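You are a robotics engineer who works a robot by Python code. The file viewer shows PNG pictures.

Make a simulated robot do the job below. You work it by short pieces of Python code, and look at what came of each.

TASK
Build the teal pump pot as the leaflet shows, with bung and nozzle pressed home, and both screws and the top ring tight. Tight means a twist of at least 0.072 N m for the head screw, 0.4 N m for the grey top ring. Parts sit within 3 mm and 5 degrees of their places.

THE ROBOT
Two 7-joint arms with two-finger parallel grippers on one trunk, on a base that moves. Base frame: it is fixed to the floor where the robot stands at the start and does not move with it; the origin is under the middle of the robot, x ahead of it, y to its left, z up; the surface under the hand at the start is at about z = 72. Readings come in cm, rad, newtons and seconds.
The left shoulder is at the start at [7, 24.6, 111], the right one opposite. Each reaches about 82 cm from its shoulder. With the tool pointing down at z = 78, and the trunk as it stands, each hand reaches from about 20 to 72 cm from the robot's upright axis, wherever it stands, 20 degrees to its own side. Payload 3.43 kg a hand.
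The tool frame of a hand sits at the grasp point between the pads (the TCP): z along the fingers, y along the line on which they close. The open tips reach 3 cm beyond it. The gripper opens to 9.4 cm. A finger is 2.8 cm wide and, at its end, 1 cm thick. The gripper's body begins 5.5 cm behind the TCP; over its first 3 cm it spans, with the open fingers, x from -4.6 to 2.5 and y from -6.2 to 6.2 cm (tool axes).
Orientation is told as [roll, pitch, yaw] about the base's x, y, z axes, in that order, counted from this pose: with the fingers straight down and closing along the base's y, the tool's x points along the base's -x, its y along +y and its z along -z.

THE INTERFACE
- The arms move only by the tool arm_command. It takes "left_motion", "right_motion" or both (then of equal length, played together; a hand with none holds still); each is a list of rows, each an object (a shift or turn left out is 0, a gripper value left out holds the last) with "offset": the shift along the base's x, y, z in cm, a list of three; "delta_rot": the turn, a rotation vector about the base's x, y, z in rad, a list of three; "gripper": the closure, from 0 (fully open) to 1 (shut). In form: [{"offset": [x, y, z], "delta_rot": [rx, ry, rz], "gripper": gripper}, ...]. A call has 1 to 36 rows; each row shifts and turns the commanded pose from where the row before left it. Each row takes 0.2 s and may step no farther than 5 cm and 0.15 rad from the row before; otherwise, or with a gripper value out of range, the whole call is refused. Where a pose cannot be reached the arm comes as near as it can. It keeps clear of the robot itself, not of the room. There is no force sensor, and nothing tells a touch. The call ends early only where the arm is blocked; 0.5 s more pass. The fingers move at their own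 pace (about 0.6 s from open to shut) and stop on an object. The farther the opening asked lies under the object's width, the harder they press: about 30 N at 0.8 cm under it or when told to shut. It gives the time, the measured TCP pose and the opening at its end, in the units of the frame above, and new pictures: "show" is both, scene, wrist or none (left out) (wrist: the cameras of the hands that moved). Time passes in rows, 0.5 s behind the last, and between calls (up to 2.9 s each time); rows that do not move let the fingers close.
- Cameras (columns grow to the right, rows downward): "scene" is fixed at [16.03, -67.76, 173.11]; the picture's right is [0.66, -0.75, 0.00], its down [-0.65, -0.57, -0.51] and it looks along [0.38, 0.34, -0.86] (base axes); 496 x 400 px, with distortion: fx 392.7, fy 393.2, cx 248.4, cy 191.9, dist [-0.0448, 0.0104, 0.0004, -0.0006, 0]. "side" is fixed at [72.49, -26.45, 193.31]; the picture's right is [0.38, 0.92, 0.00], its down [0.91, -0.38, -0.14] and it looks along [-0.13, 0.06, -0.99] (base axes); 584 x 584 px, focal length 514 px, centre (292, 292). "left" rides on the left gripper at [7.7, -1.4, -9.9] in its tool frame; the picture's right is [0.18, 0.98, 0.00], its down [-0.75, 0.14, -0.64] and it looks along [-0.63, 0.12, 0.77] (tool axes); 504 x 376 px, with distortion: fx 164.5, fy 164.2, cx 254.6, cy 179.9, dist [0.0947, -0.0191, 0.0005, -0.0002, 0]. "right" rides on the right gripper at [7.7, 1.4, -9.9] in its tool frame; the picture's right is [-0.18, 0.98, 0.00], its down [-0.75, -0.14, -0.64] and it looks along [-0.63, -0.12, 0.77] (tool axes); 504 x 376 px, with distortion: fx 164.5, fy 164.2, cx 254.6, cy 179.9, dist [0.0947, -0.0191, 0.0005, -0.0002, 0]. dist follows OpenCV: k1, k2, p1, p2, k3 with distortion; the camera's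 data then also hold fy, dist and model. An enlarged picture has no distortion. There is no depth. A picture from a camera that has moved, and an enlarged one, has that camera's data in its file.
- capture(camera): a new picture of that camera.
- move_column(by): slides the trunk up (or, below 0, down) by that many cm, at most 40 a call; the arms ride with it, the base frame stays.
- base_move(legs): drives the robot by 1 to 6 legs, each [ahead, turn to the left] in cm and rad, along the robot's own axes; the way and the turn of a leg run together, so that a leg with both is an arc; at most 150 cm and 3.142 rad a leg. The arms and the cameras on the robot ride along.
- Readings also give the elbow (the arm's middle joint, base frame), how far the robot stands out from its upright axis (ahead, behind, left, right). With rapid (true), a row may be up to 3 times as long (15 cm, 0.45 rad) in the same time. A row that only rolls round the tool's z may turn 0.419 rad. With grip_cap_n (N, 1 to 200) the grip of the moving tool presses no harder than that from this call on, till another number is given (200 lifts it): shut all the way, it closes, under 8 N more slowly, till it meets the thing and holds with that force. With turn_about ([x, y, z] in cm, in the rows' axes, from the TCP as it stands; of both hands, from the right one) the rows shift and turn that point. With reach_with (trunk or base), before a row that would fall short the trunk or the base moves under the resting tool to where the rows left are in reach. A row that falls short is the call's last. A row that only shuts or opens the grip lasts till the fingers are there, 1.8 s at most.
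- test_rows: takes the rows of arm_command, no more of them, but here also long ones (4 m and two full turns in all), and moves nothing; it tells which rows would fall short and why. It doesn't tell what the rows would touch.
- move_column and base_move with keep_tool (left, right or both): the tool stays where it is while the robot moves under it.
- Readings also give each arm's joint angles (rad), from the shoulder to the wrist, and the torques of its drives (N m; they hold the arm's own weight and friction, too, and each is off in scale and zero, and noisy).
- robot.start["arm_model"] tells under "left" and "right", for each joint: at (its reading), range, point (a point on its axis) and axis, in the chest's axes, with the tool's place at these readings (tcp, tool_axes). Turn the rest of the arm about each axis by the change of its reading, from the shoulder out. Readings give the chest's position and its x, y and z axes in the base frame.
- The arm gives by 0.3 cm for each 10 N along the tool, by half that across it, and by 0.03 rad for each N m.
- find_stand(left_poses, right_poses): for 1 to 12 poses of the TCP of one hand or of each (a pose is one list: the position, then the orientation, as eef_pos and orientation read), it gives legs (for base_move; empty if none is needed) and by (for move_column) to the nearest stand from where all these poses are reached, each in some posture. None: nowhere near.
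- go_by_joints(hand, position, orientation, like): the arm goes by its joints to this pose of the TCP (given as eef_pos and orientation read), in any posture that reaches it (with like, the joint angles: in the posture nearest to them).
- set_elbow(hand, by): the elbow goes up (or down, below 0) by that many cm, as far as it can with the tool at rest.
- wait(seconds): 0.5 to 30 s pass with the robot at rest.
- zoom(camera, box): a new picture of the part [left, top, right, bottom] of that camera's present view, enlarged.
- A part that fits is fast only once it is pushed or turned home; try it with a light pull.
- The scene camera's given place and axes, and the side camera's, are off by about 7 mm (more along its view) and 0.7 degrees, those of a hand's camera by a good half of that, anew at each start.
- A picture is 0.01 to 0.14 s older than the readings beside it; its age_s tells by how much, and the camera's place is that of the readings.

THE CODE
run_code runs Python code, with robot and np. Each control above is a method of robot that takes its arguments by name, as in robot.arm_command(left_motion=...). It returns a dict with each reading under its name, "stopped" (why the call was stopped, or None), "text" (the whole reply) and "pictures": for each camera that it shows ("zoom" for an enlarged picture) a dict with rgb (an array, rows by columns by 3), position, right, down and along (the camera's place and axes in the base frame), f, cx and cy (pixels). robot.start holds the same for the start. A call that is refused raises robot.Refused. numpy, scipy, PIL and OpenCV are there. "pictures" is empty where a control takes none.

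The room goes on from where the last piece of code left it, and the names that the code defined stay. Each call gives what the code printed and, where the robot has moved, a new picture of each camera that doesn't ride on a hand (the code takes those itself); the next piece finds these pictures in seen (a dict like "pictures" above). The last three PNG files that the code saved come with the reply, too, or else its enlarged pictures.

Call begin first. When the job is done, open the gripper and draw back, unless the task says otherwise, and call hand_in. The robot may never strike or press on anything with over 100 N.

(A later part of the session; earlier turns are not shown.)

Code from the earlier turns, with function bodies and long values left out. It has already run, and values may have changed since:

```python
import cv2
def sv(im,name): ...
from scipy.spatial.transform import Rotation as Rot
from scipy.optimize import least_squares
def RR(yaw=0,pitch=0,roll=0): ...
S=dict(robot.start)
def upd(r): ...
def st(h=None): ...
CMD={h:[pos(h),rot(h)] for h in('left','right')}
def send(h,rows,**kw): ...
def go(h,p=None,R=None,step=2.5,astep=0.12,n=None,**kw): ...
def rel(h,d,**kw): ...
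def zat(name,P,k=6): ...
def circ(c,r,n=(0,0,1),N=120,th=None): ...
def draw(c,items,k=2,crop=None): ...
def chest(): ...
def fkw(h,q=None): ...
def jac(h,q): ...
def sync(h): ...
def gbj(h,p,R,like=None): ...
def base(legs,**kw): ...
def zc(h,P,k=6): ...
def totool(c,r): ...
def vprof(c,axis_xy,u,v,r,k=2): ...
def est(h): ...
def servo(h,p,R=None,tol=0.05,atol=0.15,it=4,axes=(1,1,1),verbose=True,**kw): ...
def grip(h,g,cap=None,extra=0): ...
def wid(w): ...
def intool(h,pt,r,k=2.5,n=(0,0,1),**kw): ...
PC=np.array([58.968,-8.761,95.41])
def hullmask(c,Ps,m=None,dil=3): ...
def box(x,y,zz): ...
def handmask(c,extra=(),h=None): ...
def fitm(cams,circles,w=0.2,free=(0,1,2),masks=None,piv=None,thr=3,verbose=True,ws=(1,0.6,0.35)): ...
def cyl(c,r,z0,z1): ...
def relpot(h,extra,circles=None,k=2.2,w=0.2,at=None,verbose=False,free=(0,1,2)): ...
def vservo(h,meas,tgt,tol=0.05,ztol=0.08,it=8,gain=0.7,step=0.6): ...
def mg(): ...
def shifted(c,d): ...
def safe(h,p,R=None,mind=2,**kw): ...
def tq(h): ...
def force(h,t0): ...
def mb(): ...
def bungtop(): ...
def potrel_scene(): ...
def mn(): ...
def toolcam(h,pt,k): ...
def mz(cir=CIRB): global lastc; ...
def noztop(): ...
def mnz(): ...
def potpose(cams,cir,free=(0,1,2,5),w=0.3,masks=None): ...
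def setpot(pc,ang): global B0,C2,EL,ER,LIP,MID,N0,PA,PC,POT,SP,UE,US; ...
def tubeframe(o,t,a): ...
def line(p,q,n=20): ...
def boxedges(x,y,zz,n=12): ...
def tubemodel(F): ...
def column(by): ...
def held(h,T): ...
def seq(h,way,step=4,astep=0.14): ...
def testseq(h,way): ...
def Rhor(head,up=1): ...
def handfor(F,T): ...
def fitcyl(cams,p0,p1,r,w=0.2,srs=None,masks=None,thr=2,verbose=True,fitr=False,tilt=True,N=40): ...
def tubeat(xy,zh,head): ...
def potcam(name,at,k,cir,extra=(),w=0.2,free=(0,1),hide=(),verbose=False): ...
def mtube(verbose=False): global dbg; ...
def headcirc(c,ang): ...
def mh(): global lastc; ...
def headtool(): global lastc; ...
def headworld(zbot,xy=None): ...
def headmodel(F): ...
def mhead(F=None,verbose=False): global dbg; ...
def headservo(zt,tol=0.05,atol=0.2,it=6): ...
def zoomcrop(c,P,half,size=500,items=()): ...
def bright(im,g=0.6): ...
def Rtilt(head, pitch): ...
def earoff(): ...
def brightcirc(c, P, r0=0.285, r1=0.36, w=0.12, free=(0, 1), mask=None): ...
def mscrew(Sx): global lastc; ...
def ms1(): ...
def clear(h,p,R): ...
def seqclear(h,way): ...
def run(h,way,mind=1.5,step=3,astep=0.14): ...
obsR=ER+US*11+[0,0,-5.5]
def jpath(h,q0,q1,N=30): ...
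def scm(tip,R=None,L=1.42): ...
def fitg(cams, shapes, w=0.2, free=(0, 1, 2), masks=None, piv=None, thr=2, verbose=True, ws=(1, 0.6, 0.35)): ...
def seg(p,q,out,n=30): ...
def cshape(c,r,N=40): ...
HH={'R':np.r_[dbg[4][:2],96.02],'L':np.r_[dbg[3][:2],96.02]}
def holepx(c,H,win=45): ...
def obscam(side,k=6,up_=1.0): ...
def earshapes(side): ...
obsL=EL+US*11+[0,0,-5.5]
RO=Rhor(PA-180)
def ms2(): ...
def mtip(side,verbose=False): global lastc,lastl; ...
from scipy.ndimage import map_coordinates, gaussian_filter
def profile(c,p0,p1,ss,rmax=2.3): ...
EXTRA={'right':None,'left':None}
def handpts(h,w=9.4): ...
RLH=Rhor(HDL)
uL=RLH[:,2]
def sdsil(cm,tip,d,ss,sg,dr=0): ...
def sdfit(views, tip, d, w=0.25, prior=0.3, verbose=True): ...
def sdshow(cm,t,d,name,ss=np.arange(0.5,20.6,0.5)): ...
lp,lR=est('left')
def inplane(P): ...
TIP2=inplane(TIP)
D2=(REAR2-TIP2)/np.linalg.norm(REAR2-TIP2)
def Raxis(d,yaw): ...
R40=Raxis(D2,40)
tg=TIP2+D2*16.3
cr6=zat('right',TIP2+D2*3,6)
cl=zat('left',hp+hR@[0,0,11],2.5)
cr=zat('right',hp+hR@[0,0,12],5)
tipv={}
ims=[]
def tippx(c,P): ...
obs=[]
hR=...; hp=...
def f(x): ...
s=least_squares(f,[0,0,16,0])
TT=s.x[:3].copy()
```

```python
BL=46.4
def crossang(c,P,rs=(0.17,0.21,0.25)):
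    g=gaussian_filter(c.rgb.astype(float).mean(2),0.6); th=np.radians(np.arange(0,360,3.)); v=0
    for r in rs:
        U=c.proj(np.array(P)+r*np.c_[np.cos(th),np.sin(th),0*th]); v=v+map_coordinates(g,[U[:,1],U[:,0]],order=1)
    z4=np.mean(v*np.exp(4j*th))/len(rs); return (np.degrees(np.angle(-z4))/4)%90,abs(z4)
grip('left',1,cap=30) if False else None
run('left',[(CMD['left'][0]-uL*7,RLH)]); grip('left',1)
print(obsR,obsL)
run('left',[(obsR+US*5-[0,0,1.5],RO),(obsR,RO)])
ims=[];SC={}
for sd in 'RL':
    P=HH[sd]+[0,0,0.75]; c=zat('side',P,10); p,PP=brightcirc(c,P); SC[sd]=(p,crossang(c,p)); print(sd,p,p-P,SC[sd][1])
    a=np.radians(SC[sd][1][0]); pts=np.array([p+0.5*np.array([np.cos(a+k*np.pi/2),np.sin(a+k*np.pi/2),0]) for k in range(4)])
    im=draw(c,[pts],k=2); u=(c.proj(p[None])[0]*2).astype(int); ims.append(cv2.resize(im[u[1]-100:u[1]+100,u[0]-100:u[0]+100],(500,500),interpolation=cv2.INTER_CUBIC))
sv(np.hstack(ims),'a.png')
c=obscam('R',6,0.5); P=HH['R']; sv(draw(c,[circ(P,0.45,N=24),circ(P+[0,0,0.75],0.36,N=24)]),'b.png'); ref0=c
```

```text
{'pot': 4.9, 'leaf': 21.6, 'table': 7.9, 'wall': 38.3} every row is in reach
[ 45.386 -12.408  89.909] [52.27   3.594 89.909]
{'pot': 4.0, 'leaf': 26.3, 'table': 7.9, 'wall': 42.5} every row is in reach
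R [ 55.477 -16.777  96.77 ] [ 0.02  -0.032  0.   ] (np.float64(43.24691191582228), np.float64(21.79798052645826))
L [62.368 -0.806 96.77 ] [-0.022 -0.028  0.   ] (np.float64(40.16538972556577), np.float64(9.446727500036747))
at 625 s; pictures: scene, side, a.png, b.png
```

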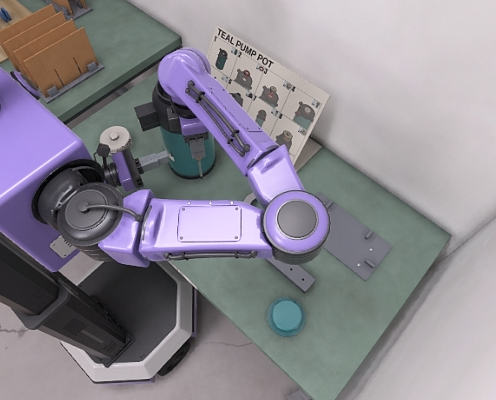

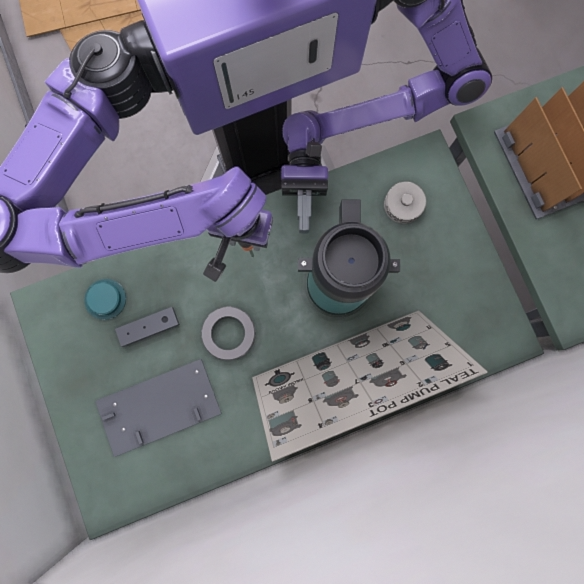

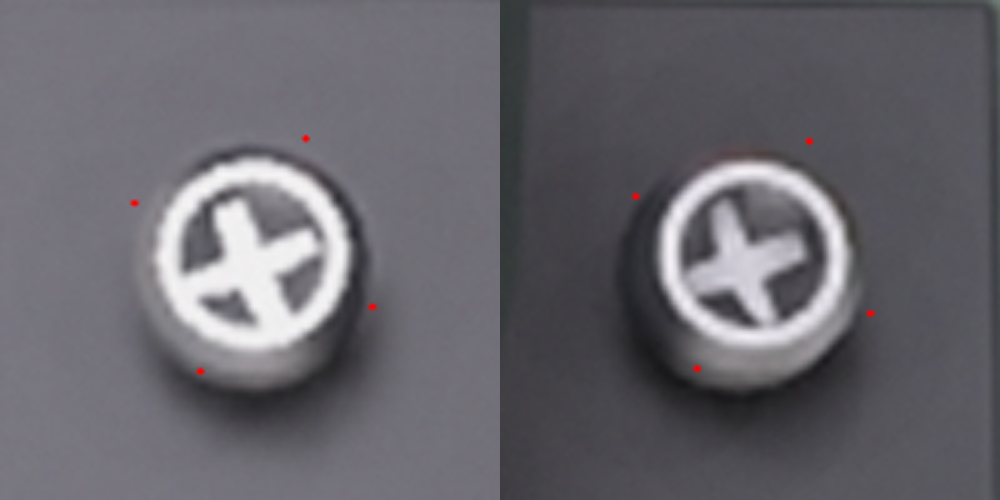

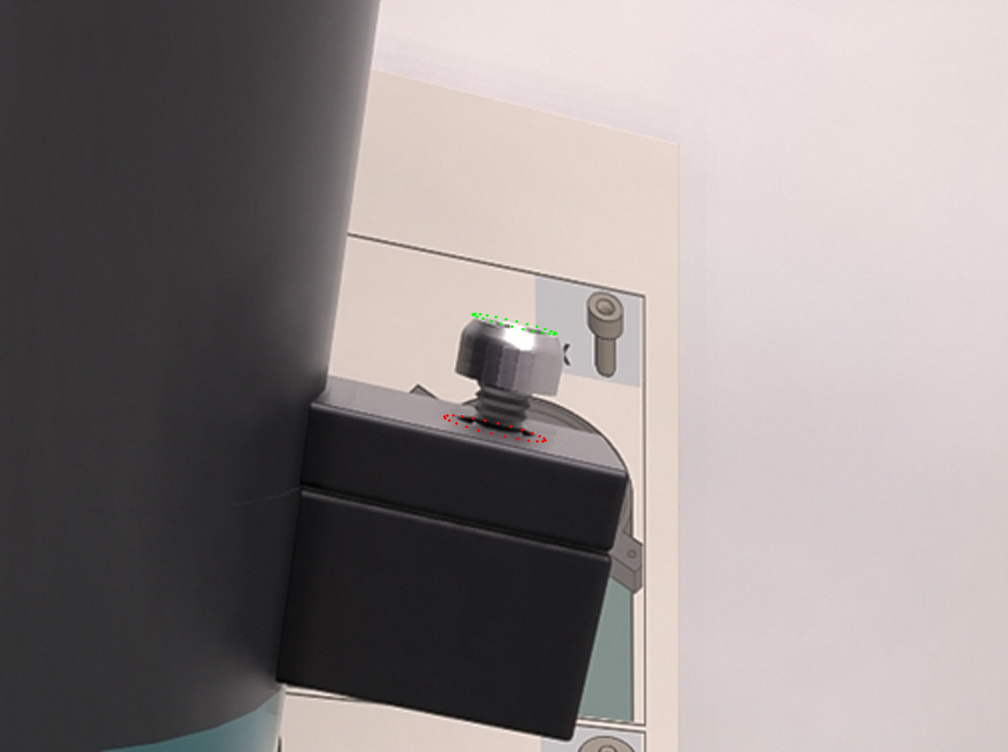

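```python
CA={'R':88.2,'L':85.2}
AXT=TT-np.array([0,0,-1.]); AXT/=np.linalg.norm(AXT)
RC=Rot.from_rotvec(np.cross(AXT,[0,0,1.])).as_matrix()   # maps shaft axis to tool z
def Rs(yaw): return RR(yaw)@RC
def tp(P,yaw): R=Rs(yaw); return np.array(P,float)-R@TT,R
def tipnow():
    hp,hR=est('right'); return hp+hR@TT
SR=np.array([55.47,-16.76,96.72])
YAW=221.8
way=[tp([48.9,-25.3,99.5],145),tp([50,-23.9,99.5],YAW),tp(SR+[0,0,2.5],YAW)]
run('right',way,mind=1.2)
go('right',*tp(SR+[0,0,0.6],YAW),step=0.7)
vservo('right',tipnow,SR+[0,0,0.6],tol=0.06,ztol=0.1,it=4)
T=tipnow()
c=obscam('R',6,0.5); sv(draw(c,[circ(SR,0.36,N=24),T]),'a.png')
c2=zat('right',SR,6); sv(cv2.resize(draw(c2,[circ(SR,0.36,N=24),T])[188:564,252:756],None,fx=2,fy=2),'b.png')
st('right')
print([round(upd(robot.wait(seconds=0.5))['right_joint torques'][6],3) for i in range(8)])
```

```text
{'pot': 1.7, 'leaf': 27.3, 'table': 17.7, 'wall': 25.4} every row is in reach
  vs 0 [ 55.394 -16.797  97.367] e [ 0.076  0.037 -0.047] cmd [ 55.477 -16.77  113.437]
  vs 1 [ 55.437 -16.855  97.246] e [0.033 0.095 0.074] cmd [ 55.53  -16.744 113.404]
  vs 2 [ 55.435 -16.672  97.316] e [ 0.035 -0.088  0.004] cmd [ 55.553 -16.678 113.456]
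  vs 3 [ 55.54  -16.736  97.394] e [-0.07  -0.024 -0.074] cmd [ 55.578 -16.74  113.458]
  vs 4 [ 55.476 -16.764  97.353] e [-0.006  0.004 -0.033] cmd [ 55.528 -16.757 113.406]
right [ 55.5  -16.71 113.48] [   0.74   -0.06 -138.43] w 3.32 q [ 1.58   0.546  1.909  1.944 -0.506 -2.433 -1.515] tq [13.25  0.36  8.2  -0.96 -0.08  0.09 -0.01] elb [47.87, -47.33, 121.69]
[-0.03, -0.02, -0.04, -0.03, -0.03, -0.02, -0.04, -0.04]
at 636 s; pictures: scene, side, a.png, b.png
```

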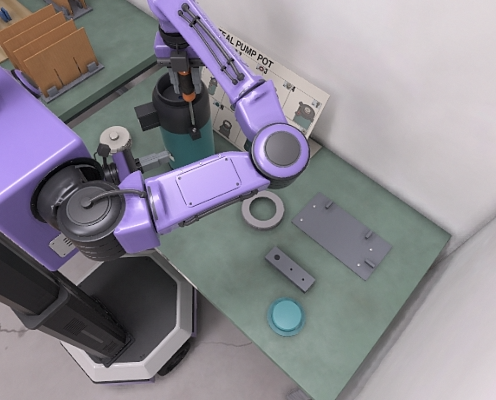

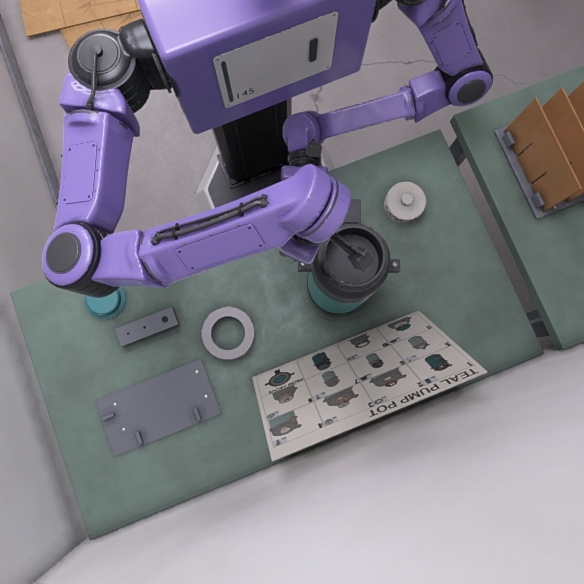

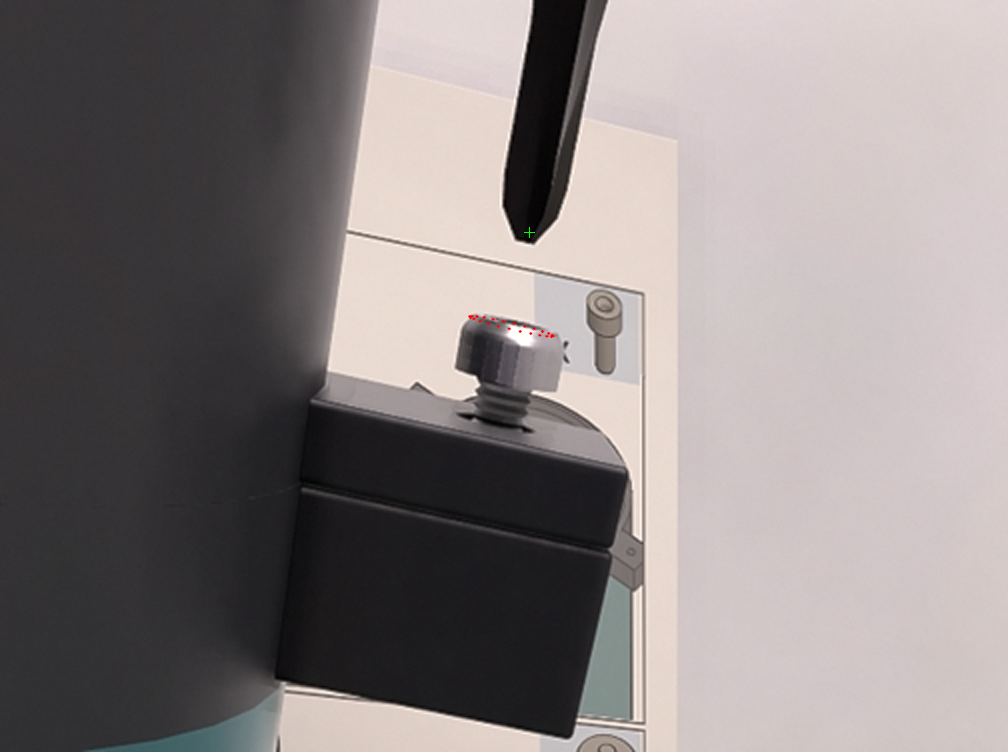

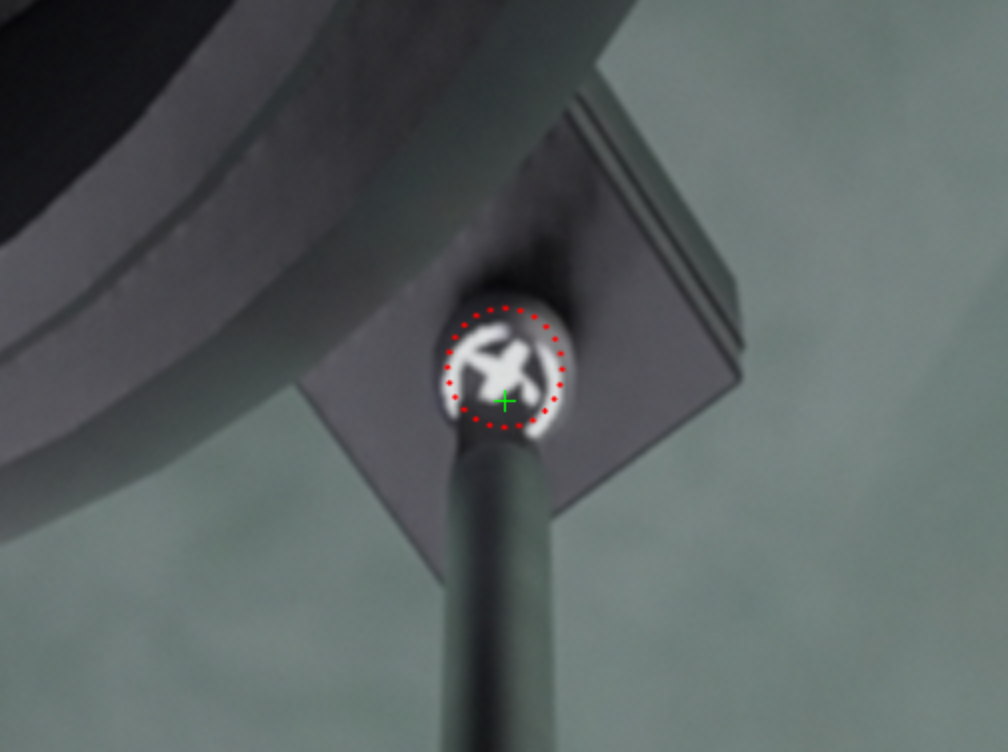

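```python
def tqa(h,n=3): return np.mean([upd(robot.wait(seconds=0.5))[h+'_joint torques'] for i in range(n)],0)
def forcea(h,t0,t):
    J=jac(h,np.array(S[h+'_joint angles'])); Rc=chest()[1]
    Wt=np.array([1,1,1.5,1.5,6,6,8.]); return Rc@np.linalg.lstsq((J[:3].T/100)*Wt[:,None],-(t-t0)*Wt,rcond=None)[0]
def crop(c,P,w=120,up=150,dn=70,k=2):
    u=c.proj(np.array(P)[None])[0].astype(int); im=c.rgb[max(u[1]-up,0):u[1]+dn,max(u[0]-w//2,0):u[0]+w//2]
    out=np.zeros((up+dn,w,3),np.uint8); out[-im.shape[0]:,:im.shape[1]]=im
    return cv2.resize(out,None,fx=k,fy=k,interpolation=cv2.INTER_CUBIC)
ims=[]
rel('right',[0,0,-0.3],step=0.3); t0=tqa('right'); print(tipnow(),t0)
for k in range(5):
    rel('right',[0,0,-0.15],step=0.3); t=tqa('right',2); F=forcea('right',t0,t); T=tipnow()
    print(k,T,'cmdtip',CMD['right'][0]+CMD['right'][1]@TT,'F',F,'t7 %.3f'%t[6])
    ims.append(crop(obscam('R',6,0.5),HH['R']))
    if F[2]>6: break
sv(np.hstack(ims),'a.png')
```

```text
[ 55.564 -16.886  96.997] [13.69  -0.193  8.197 -0.977 -0.03   0.027 -0.027]
0 [ 55.665 -16.817  96.904] cmdtip [ 55.521 -16.747  96.839] F [ 0.016 -0.037  0.313] t7 -0.030
1 [ 55.627 -16.757  96.76 ] cmdtip [ 55.521 -16.747  96.689] F [ 0.03   0.135 -0.168] t7 -0.025
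2 [ 55.517 -16.89   96.554] cmdtip [ 55.521 -16.747  96.539] F [-1.001  0.506 -0.275] t7 -0.015
3 [ 55.516 -16.883  96.533] cmdtip [ 55.521 -16.747  96.389] F [-0.767  0.308  0.134] t7 -0.030
4 [ 55.526 -16.841  96.549] cmdtip [ 55.521 -16.747  96.239] F [ 0.091 -1.028  3.721] t7 -0.005
at 646 s; pictures: scene, side, a.png
```

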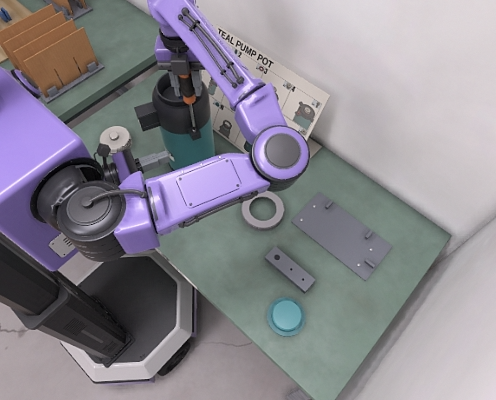

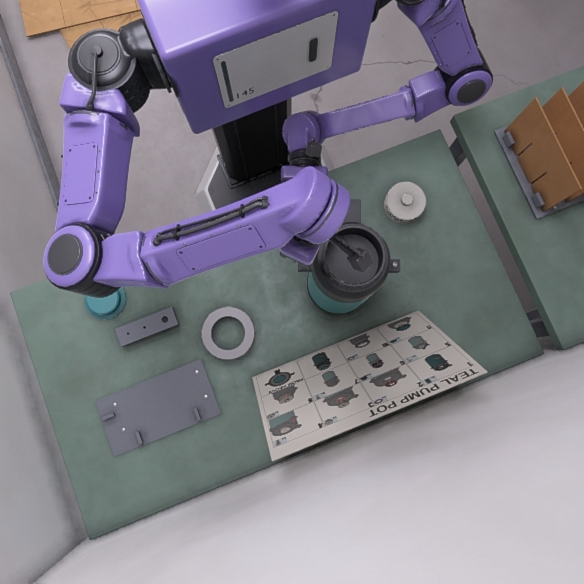

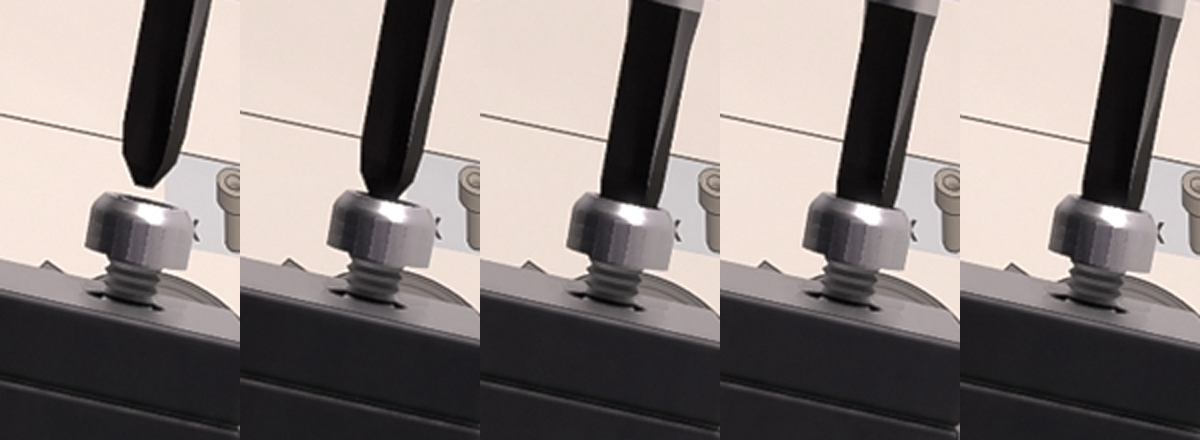

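```python
def turnrows(P0,y0,P1,y1,astep=7.2):
    n=int(np.ceil(abs(y1-y0)/astep)); rows=[]; p,R=CMD['right']
    for i in range(1,n+1):
        p1,R1=tp(np.array(P0)+(np.array(P1)-np.array(P0))*i/n,y0+(y1-y0)*i/n)
        rows.append({'offset':(p1-p).tolist(),'delta_rot':Rot.from_matrix(R1@R.T).as_rotvec().tolist()}); p,R=p1,R1
    return rows
CT=np.array([55.50,-16.76,96.17])
def turn(dy,dz=None,astep=7.2):
    global YAW,CT
    dz=dy/360*0.1 if dz is None else dz
    send('right',turnrows(CT,YAW,CT+[0,0,dz],YAW+dy,astep)); YAW+=dy; CT=CT+[0,0,dz]
go('right',*tp(CT,YAW))
ims=[crop(obscam('R',6,0.5),HH['R'],w=100)]
for k in range(6):
    turn(-45); t7a=tq('right')[6]; t=tqa('right',2); T=tipnow()
    print('%.1f'%YAW,T,'give %.2f'%(T[2]-CT[2]),'F',forcea('right',t0,t),'t7 %.3f %.3f'%(t7a,t[6]),'q',np.round(S['right_joint angles'],2))
    ims.append(crop(obscam('R',6,0.5),HH['R'],w=100))
    if abs(t[6]-t0[6])>0.15: break
sv(np.hstack(ims),'a.png')
```

```text
176.8 [ 55.5   -16.85   96.492] give 0.33 F [-0.642 -2.846  5.798] t7 -0.010 -0.050 q [ 1.72  0.58  1.74  1.95 -0.57 -2.22 -0.9 ]
131.8 [ 55.387 -16.872  96.521] give 0.38 F [-1.639 -1.337  4.982] t7 -0.010 -0.010 q [ 1.88  0.59  1.57  1.94 -0.57 -2.04 -0.26]
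86.8 [ 55.386 -16.899  96.474] give 0.34 F [-2.154 -1.542  5.252] t7 0.020 -0.040 q [ 2.04  0.59  1.42  1.95 -0.56 -1.87  0.4 ]
41.8 [ 55.446 -16.791  96.439] give 0.32 F [-2.392 -0.017  6.995] t7 -0.030 -0.020 q [ 2.2   0.57  1.25  1.96 -0.55 -1.7   1.06]
-3.2 [ 55.488 -16.792  96.441] give 0.33 F [-3.689 -0.368  7.874] t7 -0.070 -0.025 q [ 2.37  0.51  1.08  1.96 -0.48 -1.54  1.7 ]
-48.2 [ 55.546 -16.907  96.436] give 0.34 F [-4.413  0.572  5.136] t7 0.010 -0.035 q [ 2.55  0.41  0.9   1.97 -0.38 -1.38  2.33]
at 664 s; pictures: scene, side, a.png
```

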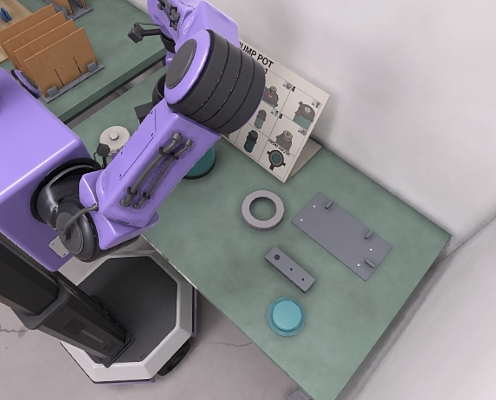

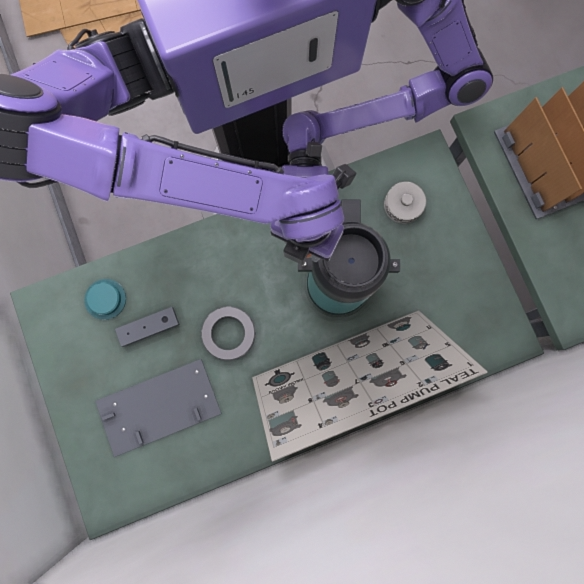

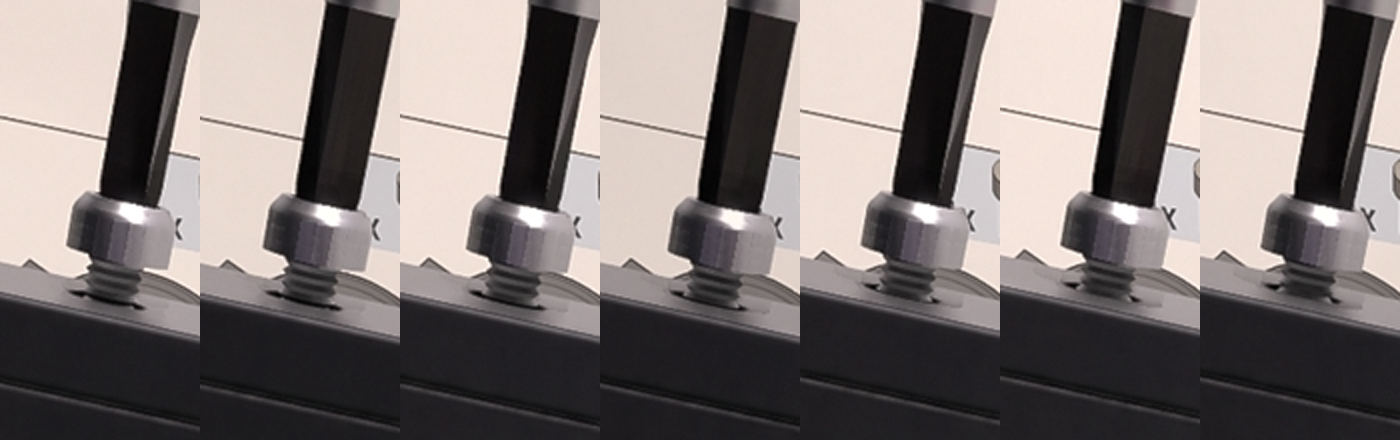

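```python
def match(ref,c,P,hw,hh,sr=20):
    u=ref.proj(np.array(P)[None])[0].round().astype(int); v=(c.proj(np.array(P)[None])[0]).round().astype(int)
    T=ref.rgb[u[1]-hh:u[1]+hh,u[0]-hw:u[0]+hw].astype(np.float32).mean(2)
    y0=max(v[1]-hh-sr,0);x0=max(v[0]-hw-sr,0)
    I=c.rgb[y0:v[1]+hh+sr,x0:v[0]+hw+sr].astype(np.float32).mean(2)
    M=cv2.matchTemplate(I,T,cv2.TM_CCOEFF_NORMED); j,i=np.unravel_index(M.argmax(),M.shape)
    def sub(a,b,c_): return 0.5*(a-c_)/(a-2*b+c_)
    dj=sub(*M[j-1:j+2,i]) if 0<j<M.shape[0]-1 else 0; di=sub(*M[j,i-1:i+2]) if 0<i<M.shape[1]-1 else 0
    return np.array([x0+i+di+hw-u[0],y0+j+dj+hh-u[1]]),M.max()
def sink(sd,ref,c):
    P=HH[sd]; out=(P-PC)*[1,1,0]; out/=np.linalg.norm(out)
    a,qa=match(ref,c,P+[0,0,0.53],22,7); b,qb=match(ref,c,P+US*1.0+out*0.6+[0,0,-0.4],45,35)
    dn=ref.proj((P+[0,0,0.03])[None])[0]-ref.proj((P+[0,0,0.53])[None])[0]
    return (a-b)@dn/(dn@dn)*0.5,round(qa,2),round(qb,2)
c=obscam('R',6,0.5); print(sink('R',ref0,c))
def reseat(sd,ytop,lift=0.9):
    global YAW,CT
    Tl=tipnow(); turn(3,0); Z=CT.copy()
    go('right',*tp(CT+[0,0,lift+0.3],YAW),step=0.5); CT=CT+[0,0,lift+0.3]
    send('right',turnrows(CT,YAW,CT,ytop+3,8.4)); YAW=ytop+3
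    tg=np.array([SXY[sd][0],SXY[sd][1],Tl[2]+0.42]); go('right',*tp(tg,YAW),step=0.4)
    for k in range(4):
        e=tg-tipnow()
        if np.linalg.norm(e[:2])<0.08: break
        rel('right',e*[0.6,0.6,0.3])
    tb=tqa('right',2)
    ct=CMD['right'][0]+CMD['right'][1]@TT; CT=np.array([ct[0],ct[1],Z[2]]); go('right',*tp(CT,YAW),step=0.15)
    T=tipnow(); print('reseat e',e,'T',T,'dz %.2f'%(T[2]-Tl[2]),'F',forcea('right',tb,tqa('right',2)))
    CT=Z; go('right',*tp(CT,YAW)); return tb,T[2]-Tl[2]
SXY={'R':(55.48,-16.77),'L':(62.38,-0.79)}
t0,dz=reseat('R',221.8)
ims=[crop(obscam('R',6,0.5),HH['R'],w=100)]
assert dz<0.15
turn(-3,0)
def stroke(sd,ref,n,dy,lim=0.09):
    for k in range(n):
        turn(dy); t=tqa('right',2); T=tipnow(); c=obscam(sd,6,0.5)
        print('%.1f'%YAW,T,'give %.2f'%(T[2]-CT[2]),'F',forcea('right',t0,t).round(1),'t7 %.3f'%t[6],'sink %.3f %s %s'%sink(sd,ref,c))
        ims.append(crop(c,HH[sd],w=100))
        if abs(t[6]+0.025)>lim: print('torque!'); return True
    return False
stroke('R',ref0,6,-45)
sv(np.hstack(ims),'a.png')
```

```text
(np.float64(0.063145757346817), np.float32(0.99), np.float32(0.99))
reseat e [-0.026  0.055 -0.137] T [ 55.39  -16.905  96.426] dz -0.01 F [ 0.269 -0.473  7.575]
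176.8 [ 55.465 -16.853  96.422] give 0.34 F [-1.4 -0.4  4.8] t7 -0.045 sink 0.070 0.98 0.99
131.8 [ 55.459 -16.82   96.388] give 0.32 F [-0.7 -1.   4.9] t7 -0.030 sink 0.081 0.99 0.98
86.8 [ 55.381 -16.821  96.338] give 0.28 F [-1.9  0.3  4.4] t7 -0.020 sink 0.089 0.98 0.99
41.8 [ 55.547 -16.714  96.414] give 0.37 F [-3.4 -1.9  3.3] t7 -0.035 sink 0.100 0.99 0.98
-3.2 [ 55.406 -16.836  96.345] give 0.31 F [-2.5 -0.9  4.3] t7 -0.015 sink 0.108 0.98 0.99
-48.2 [ 55.558 -16.777  96.296] give 0.28 F [-3.9 -0.4  3.8] t7 -0.010 sink 0.117 0.98 0.99
at 697 s; pictures: scene, side, a.png
```

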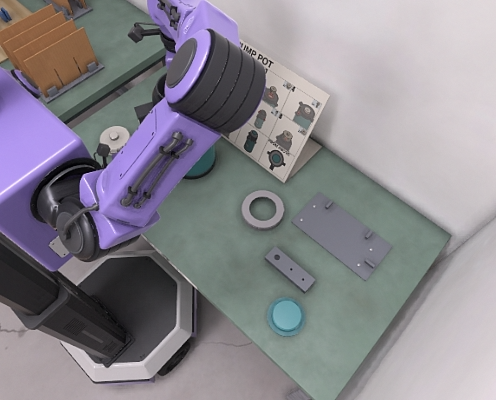

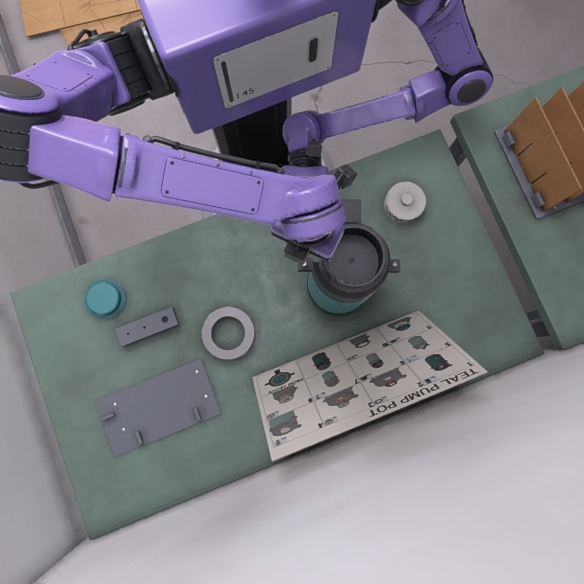

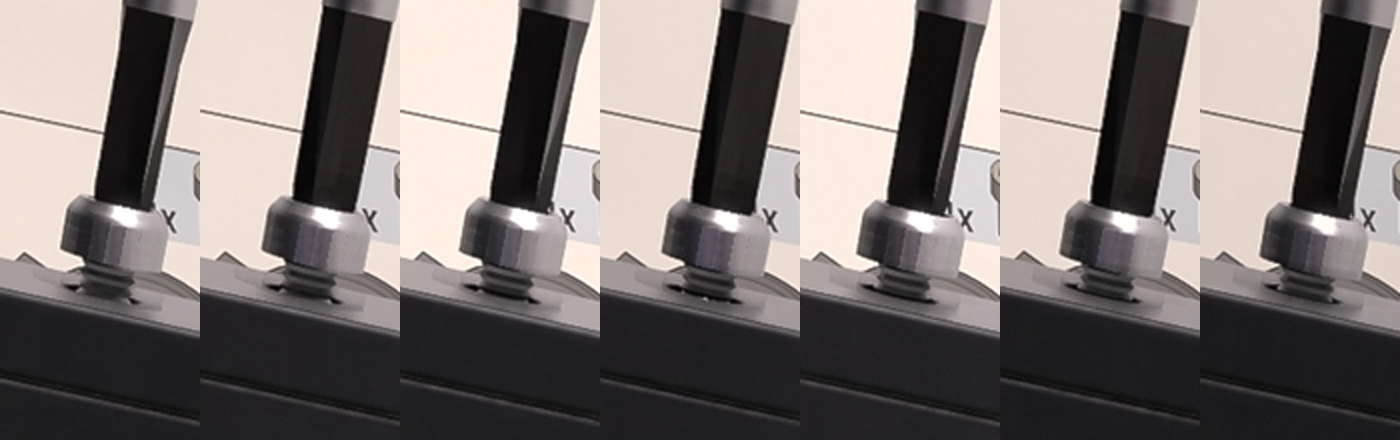

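```python
def turn(dy,dz=None,astep=7.2):
    global YAW,CT
    dz=dy/360*0.08 if dz is None else dz
    send('right',turnrows(CT,YAW,CT+[0,0,dz],YAW+dy,astep)); YAW+=dy; CT=CT+[0,0,dz]
ims=[]
t0,dz=reseat('R',221.8); assert dz<0.15; turn(-3,0)
if not stroke('R',ref0,3,-90):
    t0,dz=reseat('R',221.8); assert dz<0.15; turn(-3,0)
    stroke('R',ref0,4,-45)
sv(np.hstack(ims),'a.png')
```

```text
reseat e [-0.066  0.035 -0.122] T [ 55.445 -16.869  96.354] dz 0.06 F [ 0.353 -0.423  3.798]
131.8 [ 55.481 -16.827  96.385] give 0.39 F [-1.7 -1.1  3.4] t7 -0.025 sink 0.143 0.99 0.99
41.8 [ 55.511 -16.844  96.367] give 0.39 F [-2.5 -1.8  4.3] t7 -0.050 sink 0.162 0.98 0.99
-48.2 [ 55.431 -16.831  96.304] give 0.34 F [-3.3 -0.2  3.8] t7 -0.005 sink 0.185 0.98 0.99
reseat e [ 0.112 -0.065  0.059] T [ 55.406 -16.783  96.31 ] dz 0.01 F [-1.554 -0.428  3.744]
176.8 [ 55.431 -16.761  96.36 ] give 0.41 F [-1.2 -1.8  6. ] t7 -0.010 sink 0.192 0.98 0.98
131.8 [ 55.448 -16.741  96.252] give 0.31 F [-0.7 -1.2  4.5] t7 -0.035 sink 0.204 0.99 0.99
86.8 [ 55.59  -16.782  96.274] give 0.34 F [-2.6 -2.7  4.4] t7 -0.025 sink 0.213 0.98 0.98
41.8 [ 55.558 -16.871  96.257] give 0.34 F [-2.9 -1.6  0.8] t7 -0.020 sink 0.221 0.99 0.98
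at 753 s; pictures: scene, side, a.png
```

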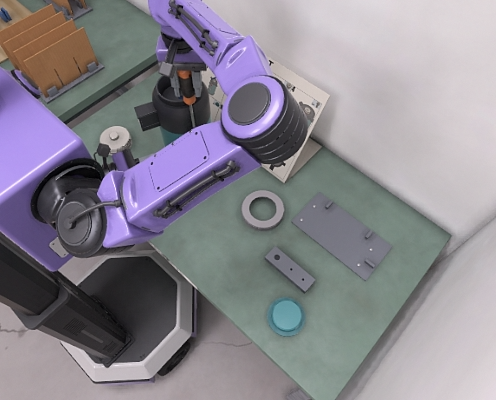

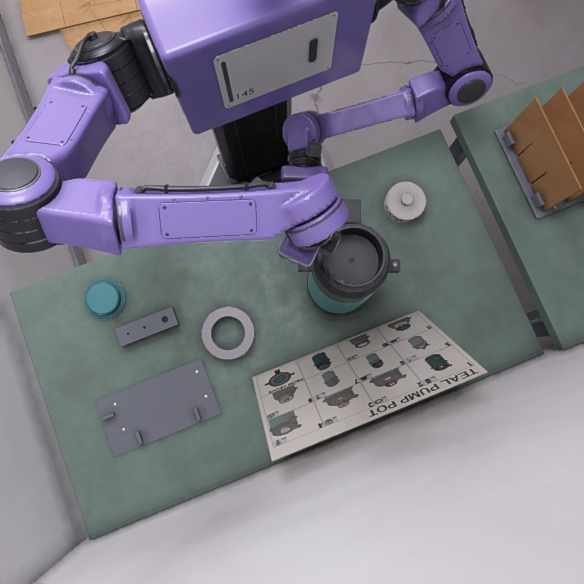

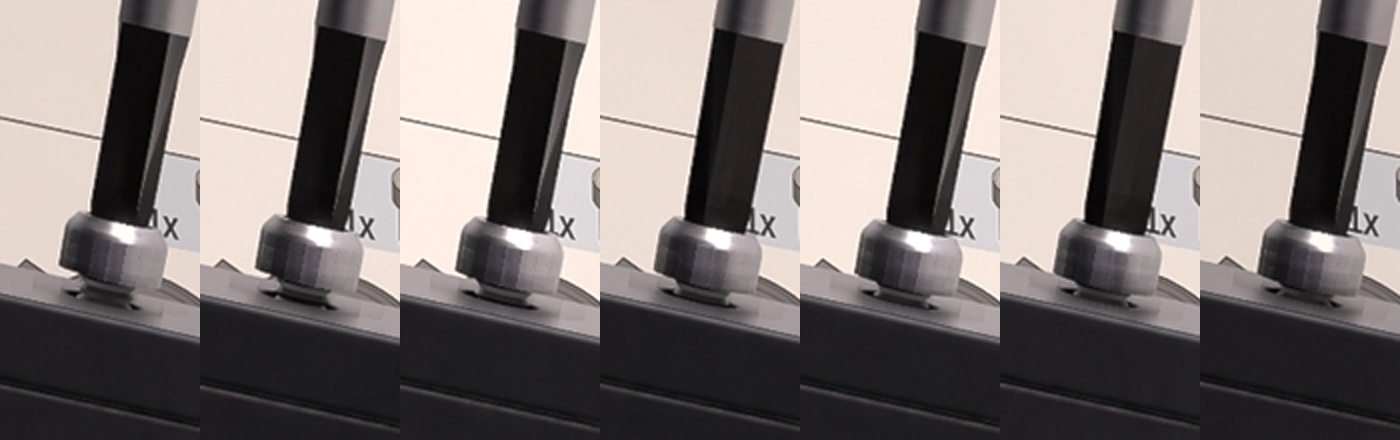

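```python
CT=CT-[0,0,0.08]; go('right',*tp(CT,YAW))
ims=[]
hit=stroke('R',ref0,4,-22.5,lim=0.07)
c=obscam('R',6,0.5); sv(crop(c,HH['R'],w=140,up=70,dn=40,k=7),'a.png')
```

```text
19.3 [ 55.576 -16.868  96.336] give 0.50 F [-3.4 -2.9  4.5] t7 -0.035 sink 0.225 0.99 0.99
-3.2 [ 55.504 -16.888  96.297] give 0.47 F [-3.5 -2.1  4.6] t7 -0.020 sink 0.234 0.98 0.99
-25.7 [ 55.442 -16.928  96.276] give 0.45 F [-3.3 -0.8  1.4] t7 -0.025 sink 0.236 0.98 0.98
-48.2 [ 55.436 -16.818  96.2  ] give 0.38 F [-6.  -2.6  1.3] t7 -0.025 sink 0.243 0.98 0.98
at 763 s; pictures: scene, side, a.png
```

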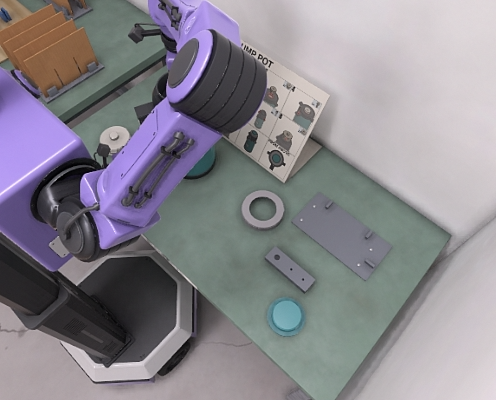

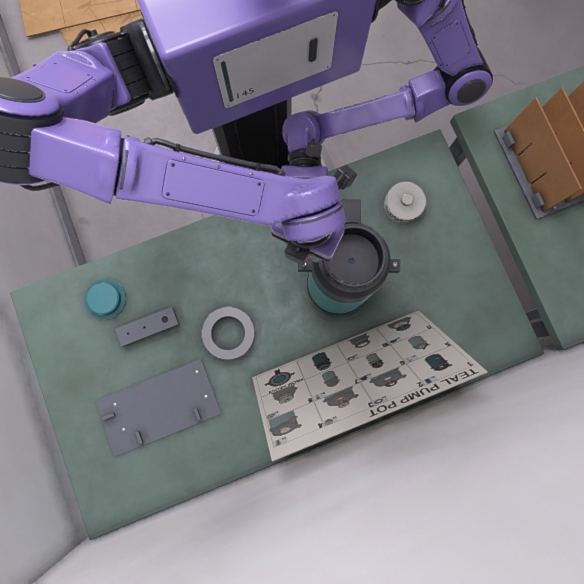

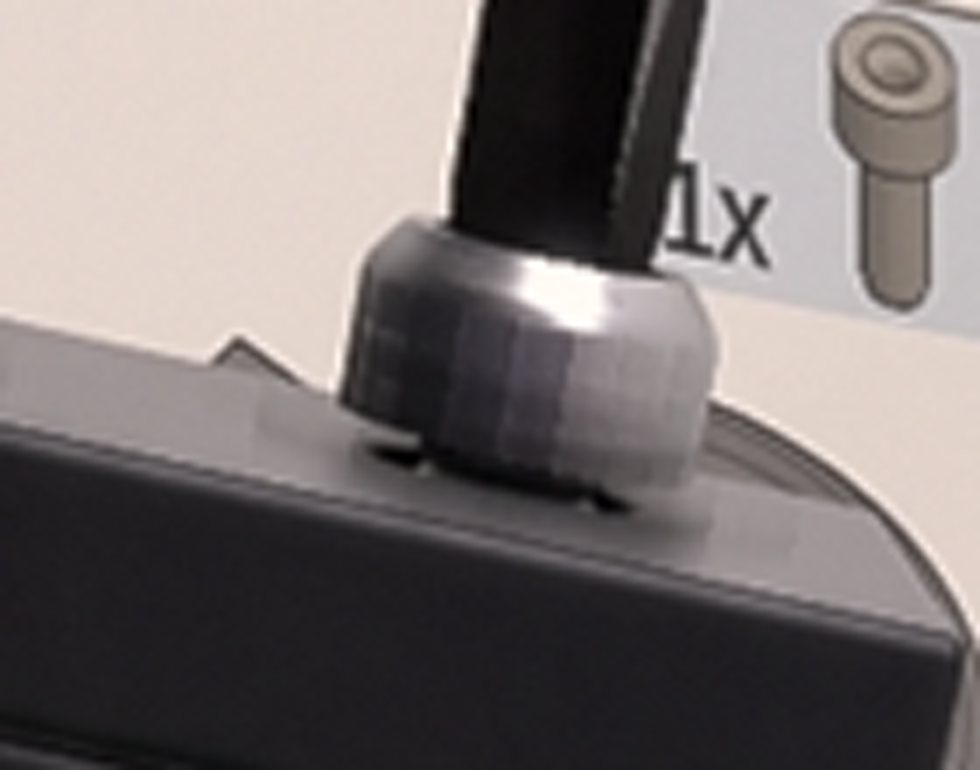

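```python
ims=[]
t0,dz=reseat('R',221.8); assert dz<0.18; turn(-3,0)
hit=stroke('R',ref0,9,-30,lim=0.06)
c=obscam('R',6,0.5); sv(crop(c,HH['R'],w=140,up=70,dn=40,k=7),'a.png')
```

```text
reseat e [-0.013  0.056 -0.12 ] T [ 55.446 -16.9    96.257] dz 0.06 F [-0.162  0.744  2.322]
191.8 [ 55.428 -16.836  96.119] give 0.31 F [-1.2 -1.4  3.4] t7 -0.035 sink 0.254 0.97 0.99
161.8 [ 55.446 -16.769  96.245] give 0.44 F [-1.3 -1.   3.7] t7 -0.015 sink 0.255 0.99 0.98
131.8 [ 55.462 -16.736  96.173] give 0.37 F [-0.8 -0.4  3.2] t7 -0.025 sink 0.266 0.98 0.99
101.8 [ 55.548 -16.792  96.195] give 0.40 F [-1.8 -1.7  3.5] t7 -0.015 sink 0.269 0.98 0.98
71.8 [ 55.533 -16.788  96.184] give 0.40 F [-1.2 -0.6  4. ] t7 -0.025 sink 0.276 0.98 0.99
41.8 [ 55.478 -16.83   96.242] give 0.46 F [-1.9 -1.5  1.2] t7 -0.055 sink 0.284 0.98 0.98
11.8 [ 55.479 -16.831  96.222] give 0.45 F [-2.  -1.2  3.7] t7 -0.020 sink 0.291 0.97 0.99
-18.2 [ 55.404 -16.874  96.188] give 0.42 F [-4.   0.7  1.2] t7 -0.030 sink 0.297 0.98 0.99
-48.2 [ 55.376 -16.888  96.132] give 0.37 F [-4.4  1.   1.1] t7 -0.075 sink 0.301 0.98 0.99
at 801 s; pictures: scene, side, a.png
```

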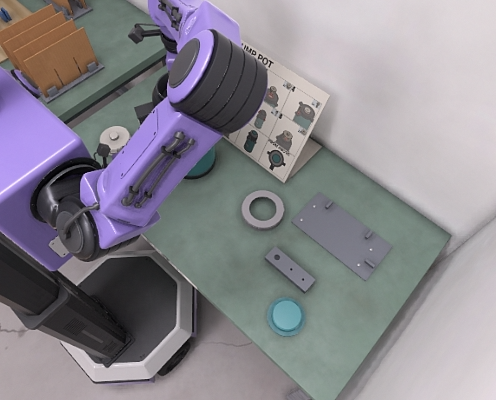

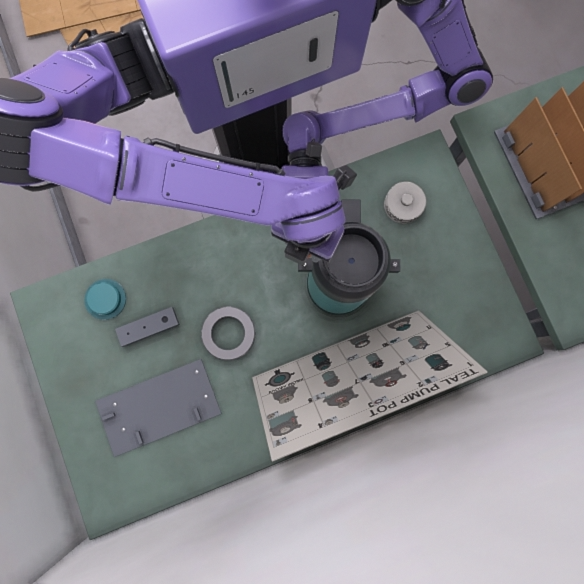

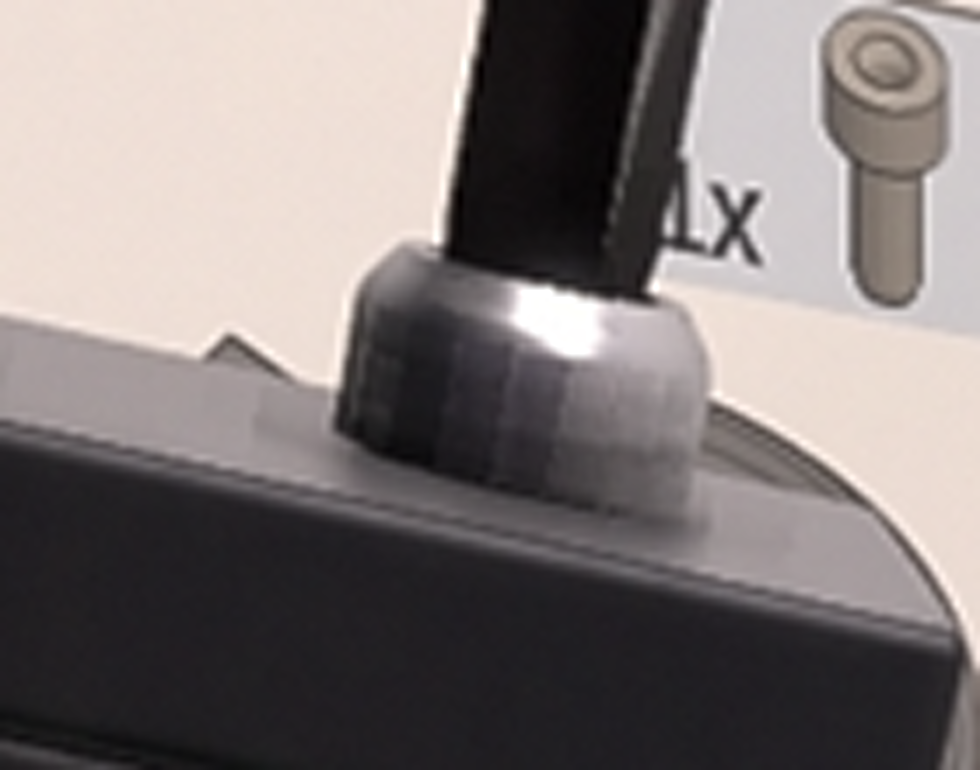

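```python
ims=[]
t0,dz=reseat('R',221.8); assert dz<0.18
CT=CT-[0,0,0.12]; go('right',*tp(CT,YAW)); turn(-3,0)
def fine(sd,ref,n,dy,lim):
    for k in range(n):
        turn(dy,astep=4); t=tqa('right',3); hp,hR=est('right'); T=hp+hR@TT; c=obscam(sd,6,0.5)
        lag=np.degrees(Rot.from_matrix(hR@CMD['right'][1].T).as_rotvec()[2])
        print('%.1f'%YAW,T,'give %.2f'%(T[2]-CT[2]),'F',forcea('right',t0,t).round(1),'t7 %.3f'%t[6],'lag %.2f'%lag,'sink %.3f %s %s'%sink(sd,ref,c))
        ims.append(crop(c,HH[sd],w=100))
        if abs(t[6]+0.025)>lim: print('torque!'); return True
    return False
hit=fine('R',ref0,12,-8,0.07)
sv(np.hstack(ims[-7:]),'a.png')
```

```text
reseat e [-0.044  0.067 -0.298] T [ 55.401 -16.793  96.142] dz 0.01 F [-1.682 -3.332  0.391]
213.8 [ 55.478 -16.759  96.214] give 0.58 F [-1.1 -0.1  2.6] t7 -0.033 lag -0.43 sink 0.315 0.98 0.98
205.8 [ 55.456 -16.777  96.203] give 0.57 F [-0.3  0.3  5.5] t7 -0.013 lag -0.64 sink 0.311 0.98 0.98
197.8 [ 55.444 -16.746  96.238] give 0.60 F [-0.9 -0.9  5.4] t7 -0.027 lag -0.58 sink 0.310 0.98 0.98
189.8 [ 55.407 -16.797  96.118] give 0.49 F [-1.3 -1.1  4.7] t7 -0.023 lag -0.37 sink 0.312 0.97 0.98
181.8 [ 55.461 -16.734  96.155] give 0.52 F [-2.6 -0.7  4.7] t7 -0.050 lag -0.56 sink 0.309 0.98 0.98
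173.8 [ 55.443 -16.779  96.189] give 0.56 F [-1.8  0.7  5. ] t7 -0.010 lag -0.57 sink 0.321 0.97 0.98
165.8 [ 55.585 -16.692  96.183] give 0.56 F [-0.7  0.   3.1] t7 -0.043 lag -0.60 sink 0.323 0.99 0.99
157.8 [ 55.539 -16.764  96.12 ] give 0.49 F [-0.6  0.3  2.8] t7 -0.043 lag -0.43 sink 0.318 0.97 0.98
149.8 [ 55.566 -16.752  96.095] give 0.47 F [-0.8  0.2  3.2] t7 -0.037 lag -0.67 sink 0.319 0.98 0.98
141.8 [ 55.62  -16.696  96.164] give 0.54 F [-1.3 -1.8  2.8] t7 -0.013 lag -0.58 sink 0.332 0.97 0.98
133.8 [ 55.553 -16.729  96.222] give 0.60 F [-0.8 -0.2  5.4] t7 -0.037 lag -0.50 sink 0.314 0.97 0.98
125.8 [ 55.555 -16.756  96.154] give 0.54 F [-0.9  0.1  3.1] t7 -0.017 lag -0.63 sink 0.331 0.98 0.98
at 845 s; pictures: scene, side, a.png
```

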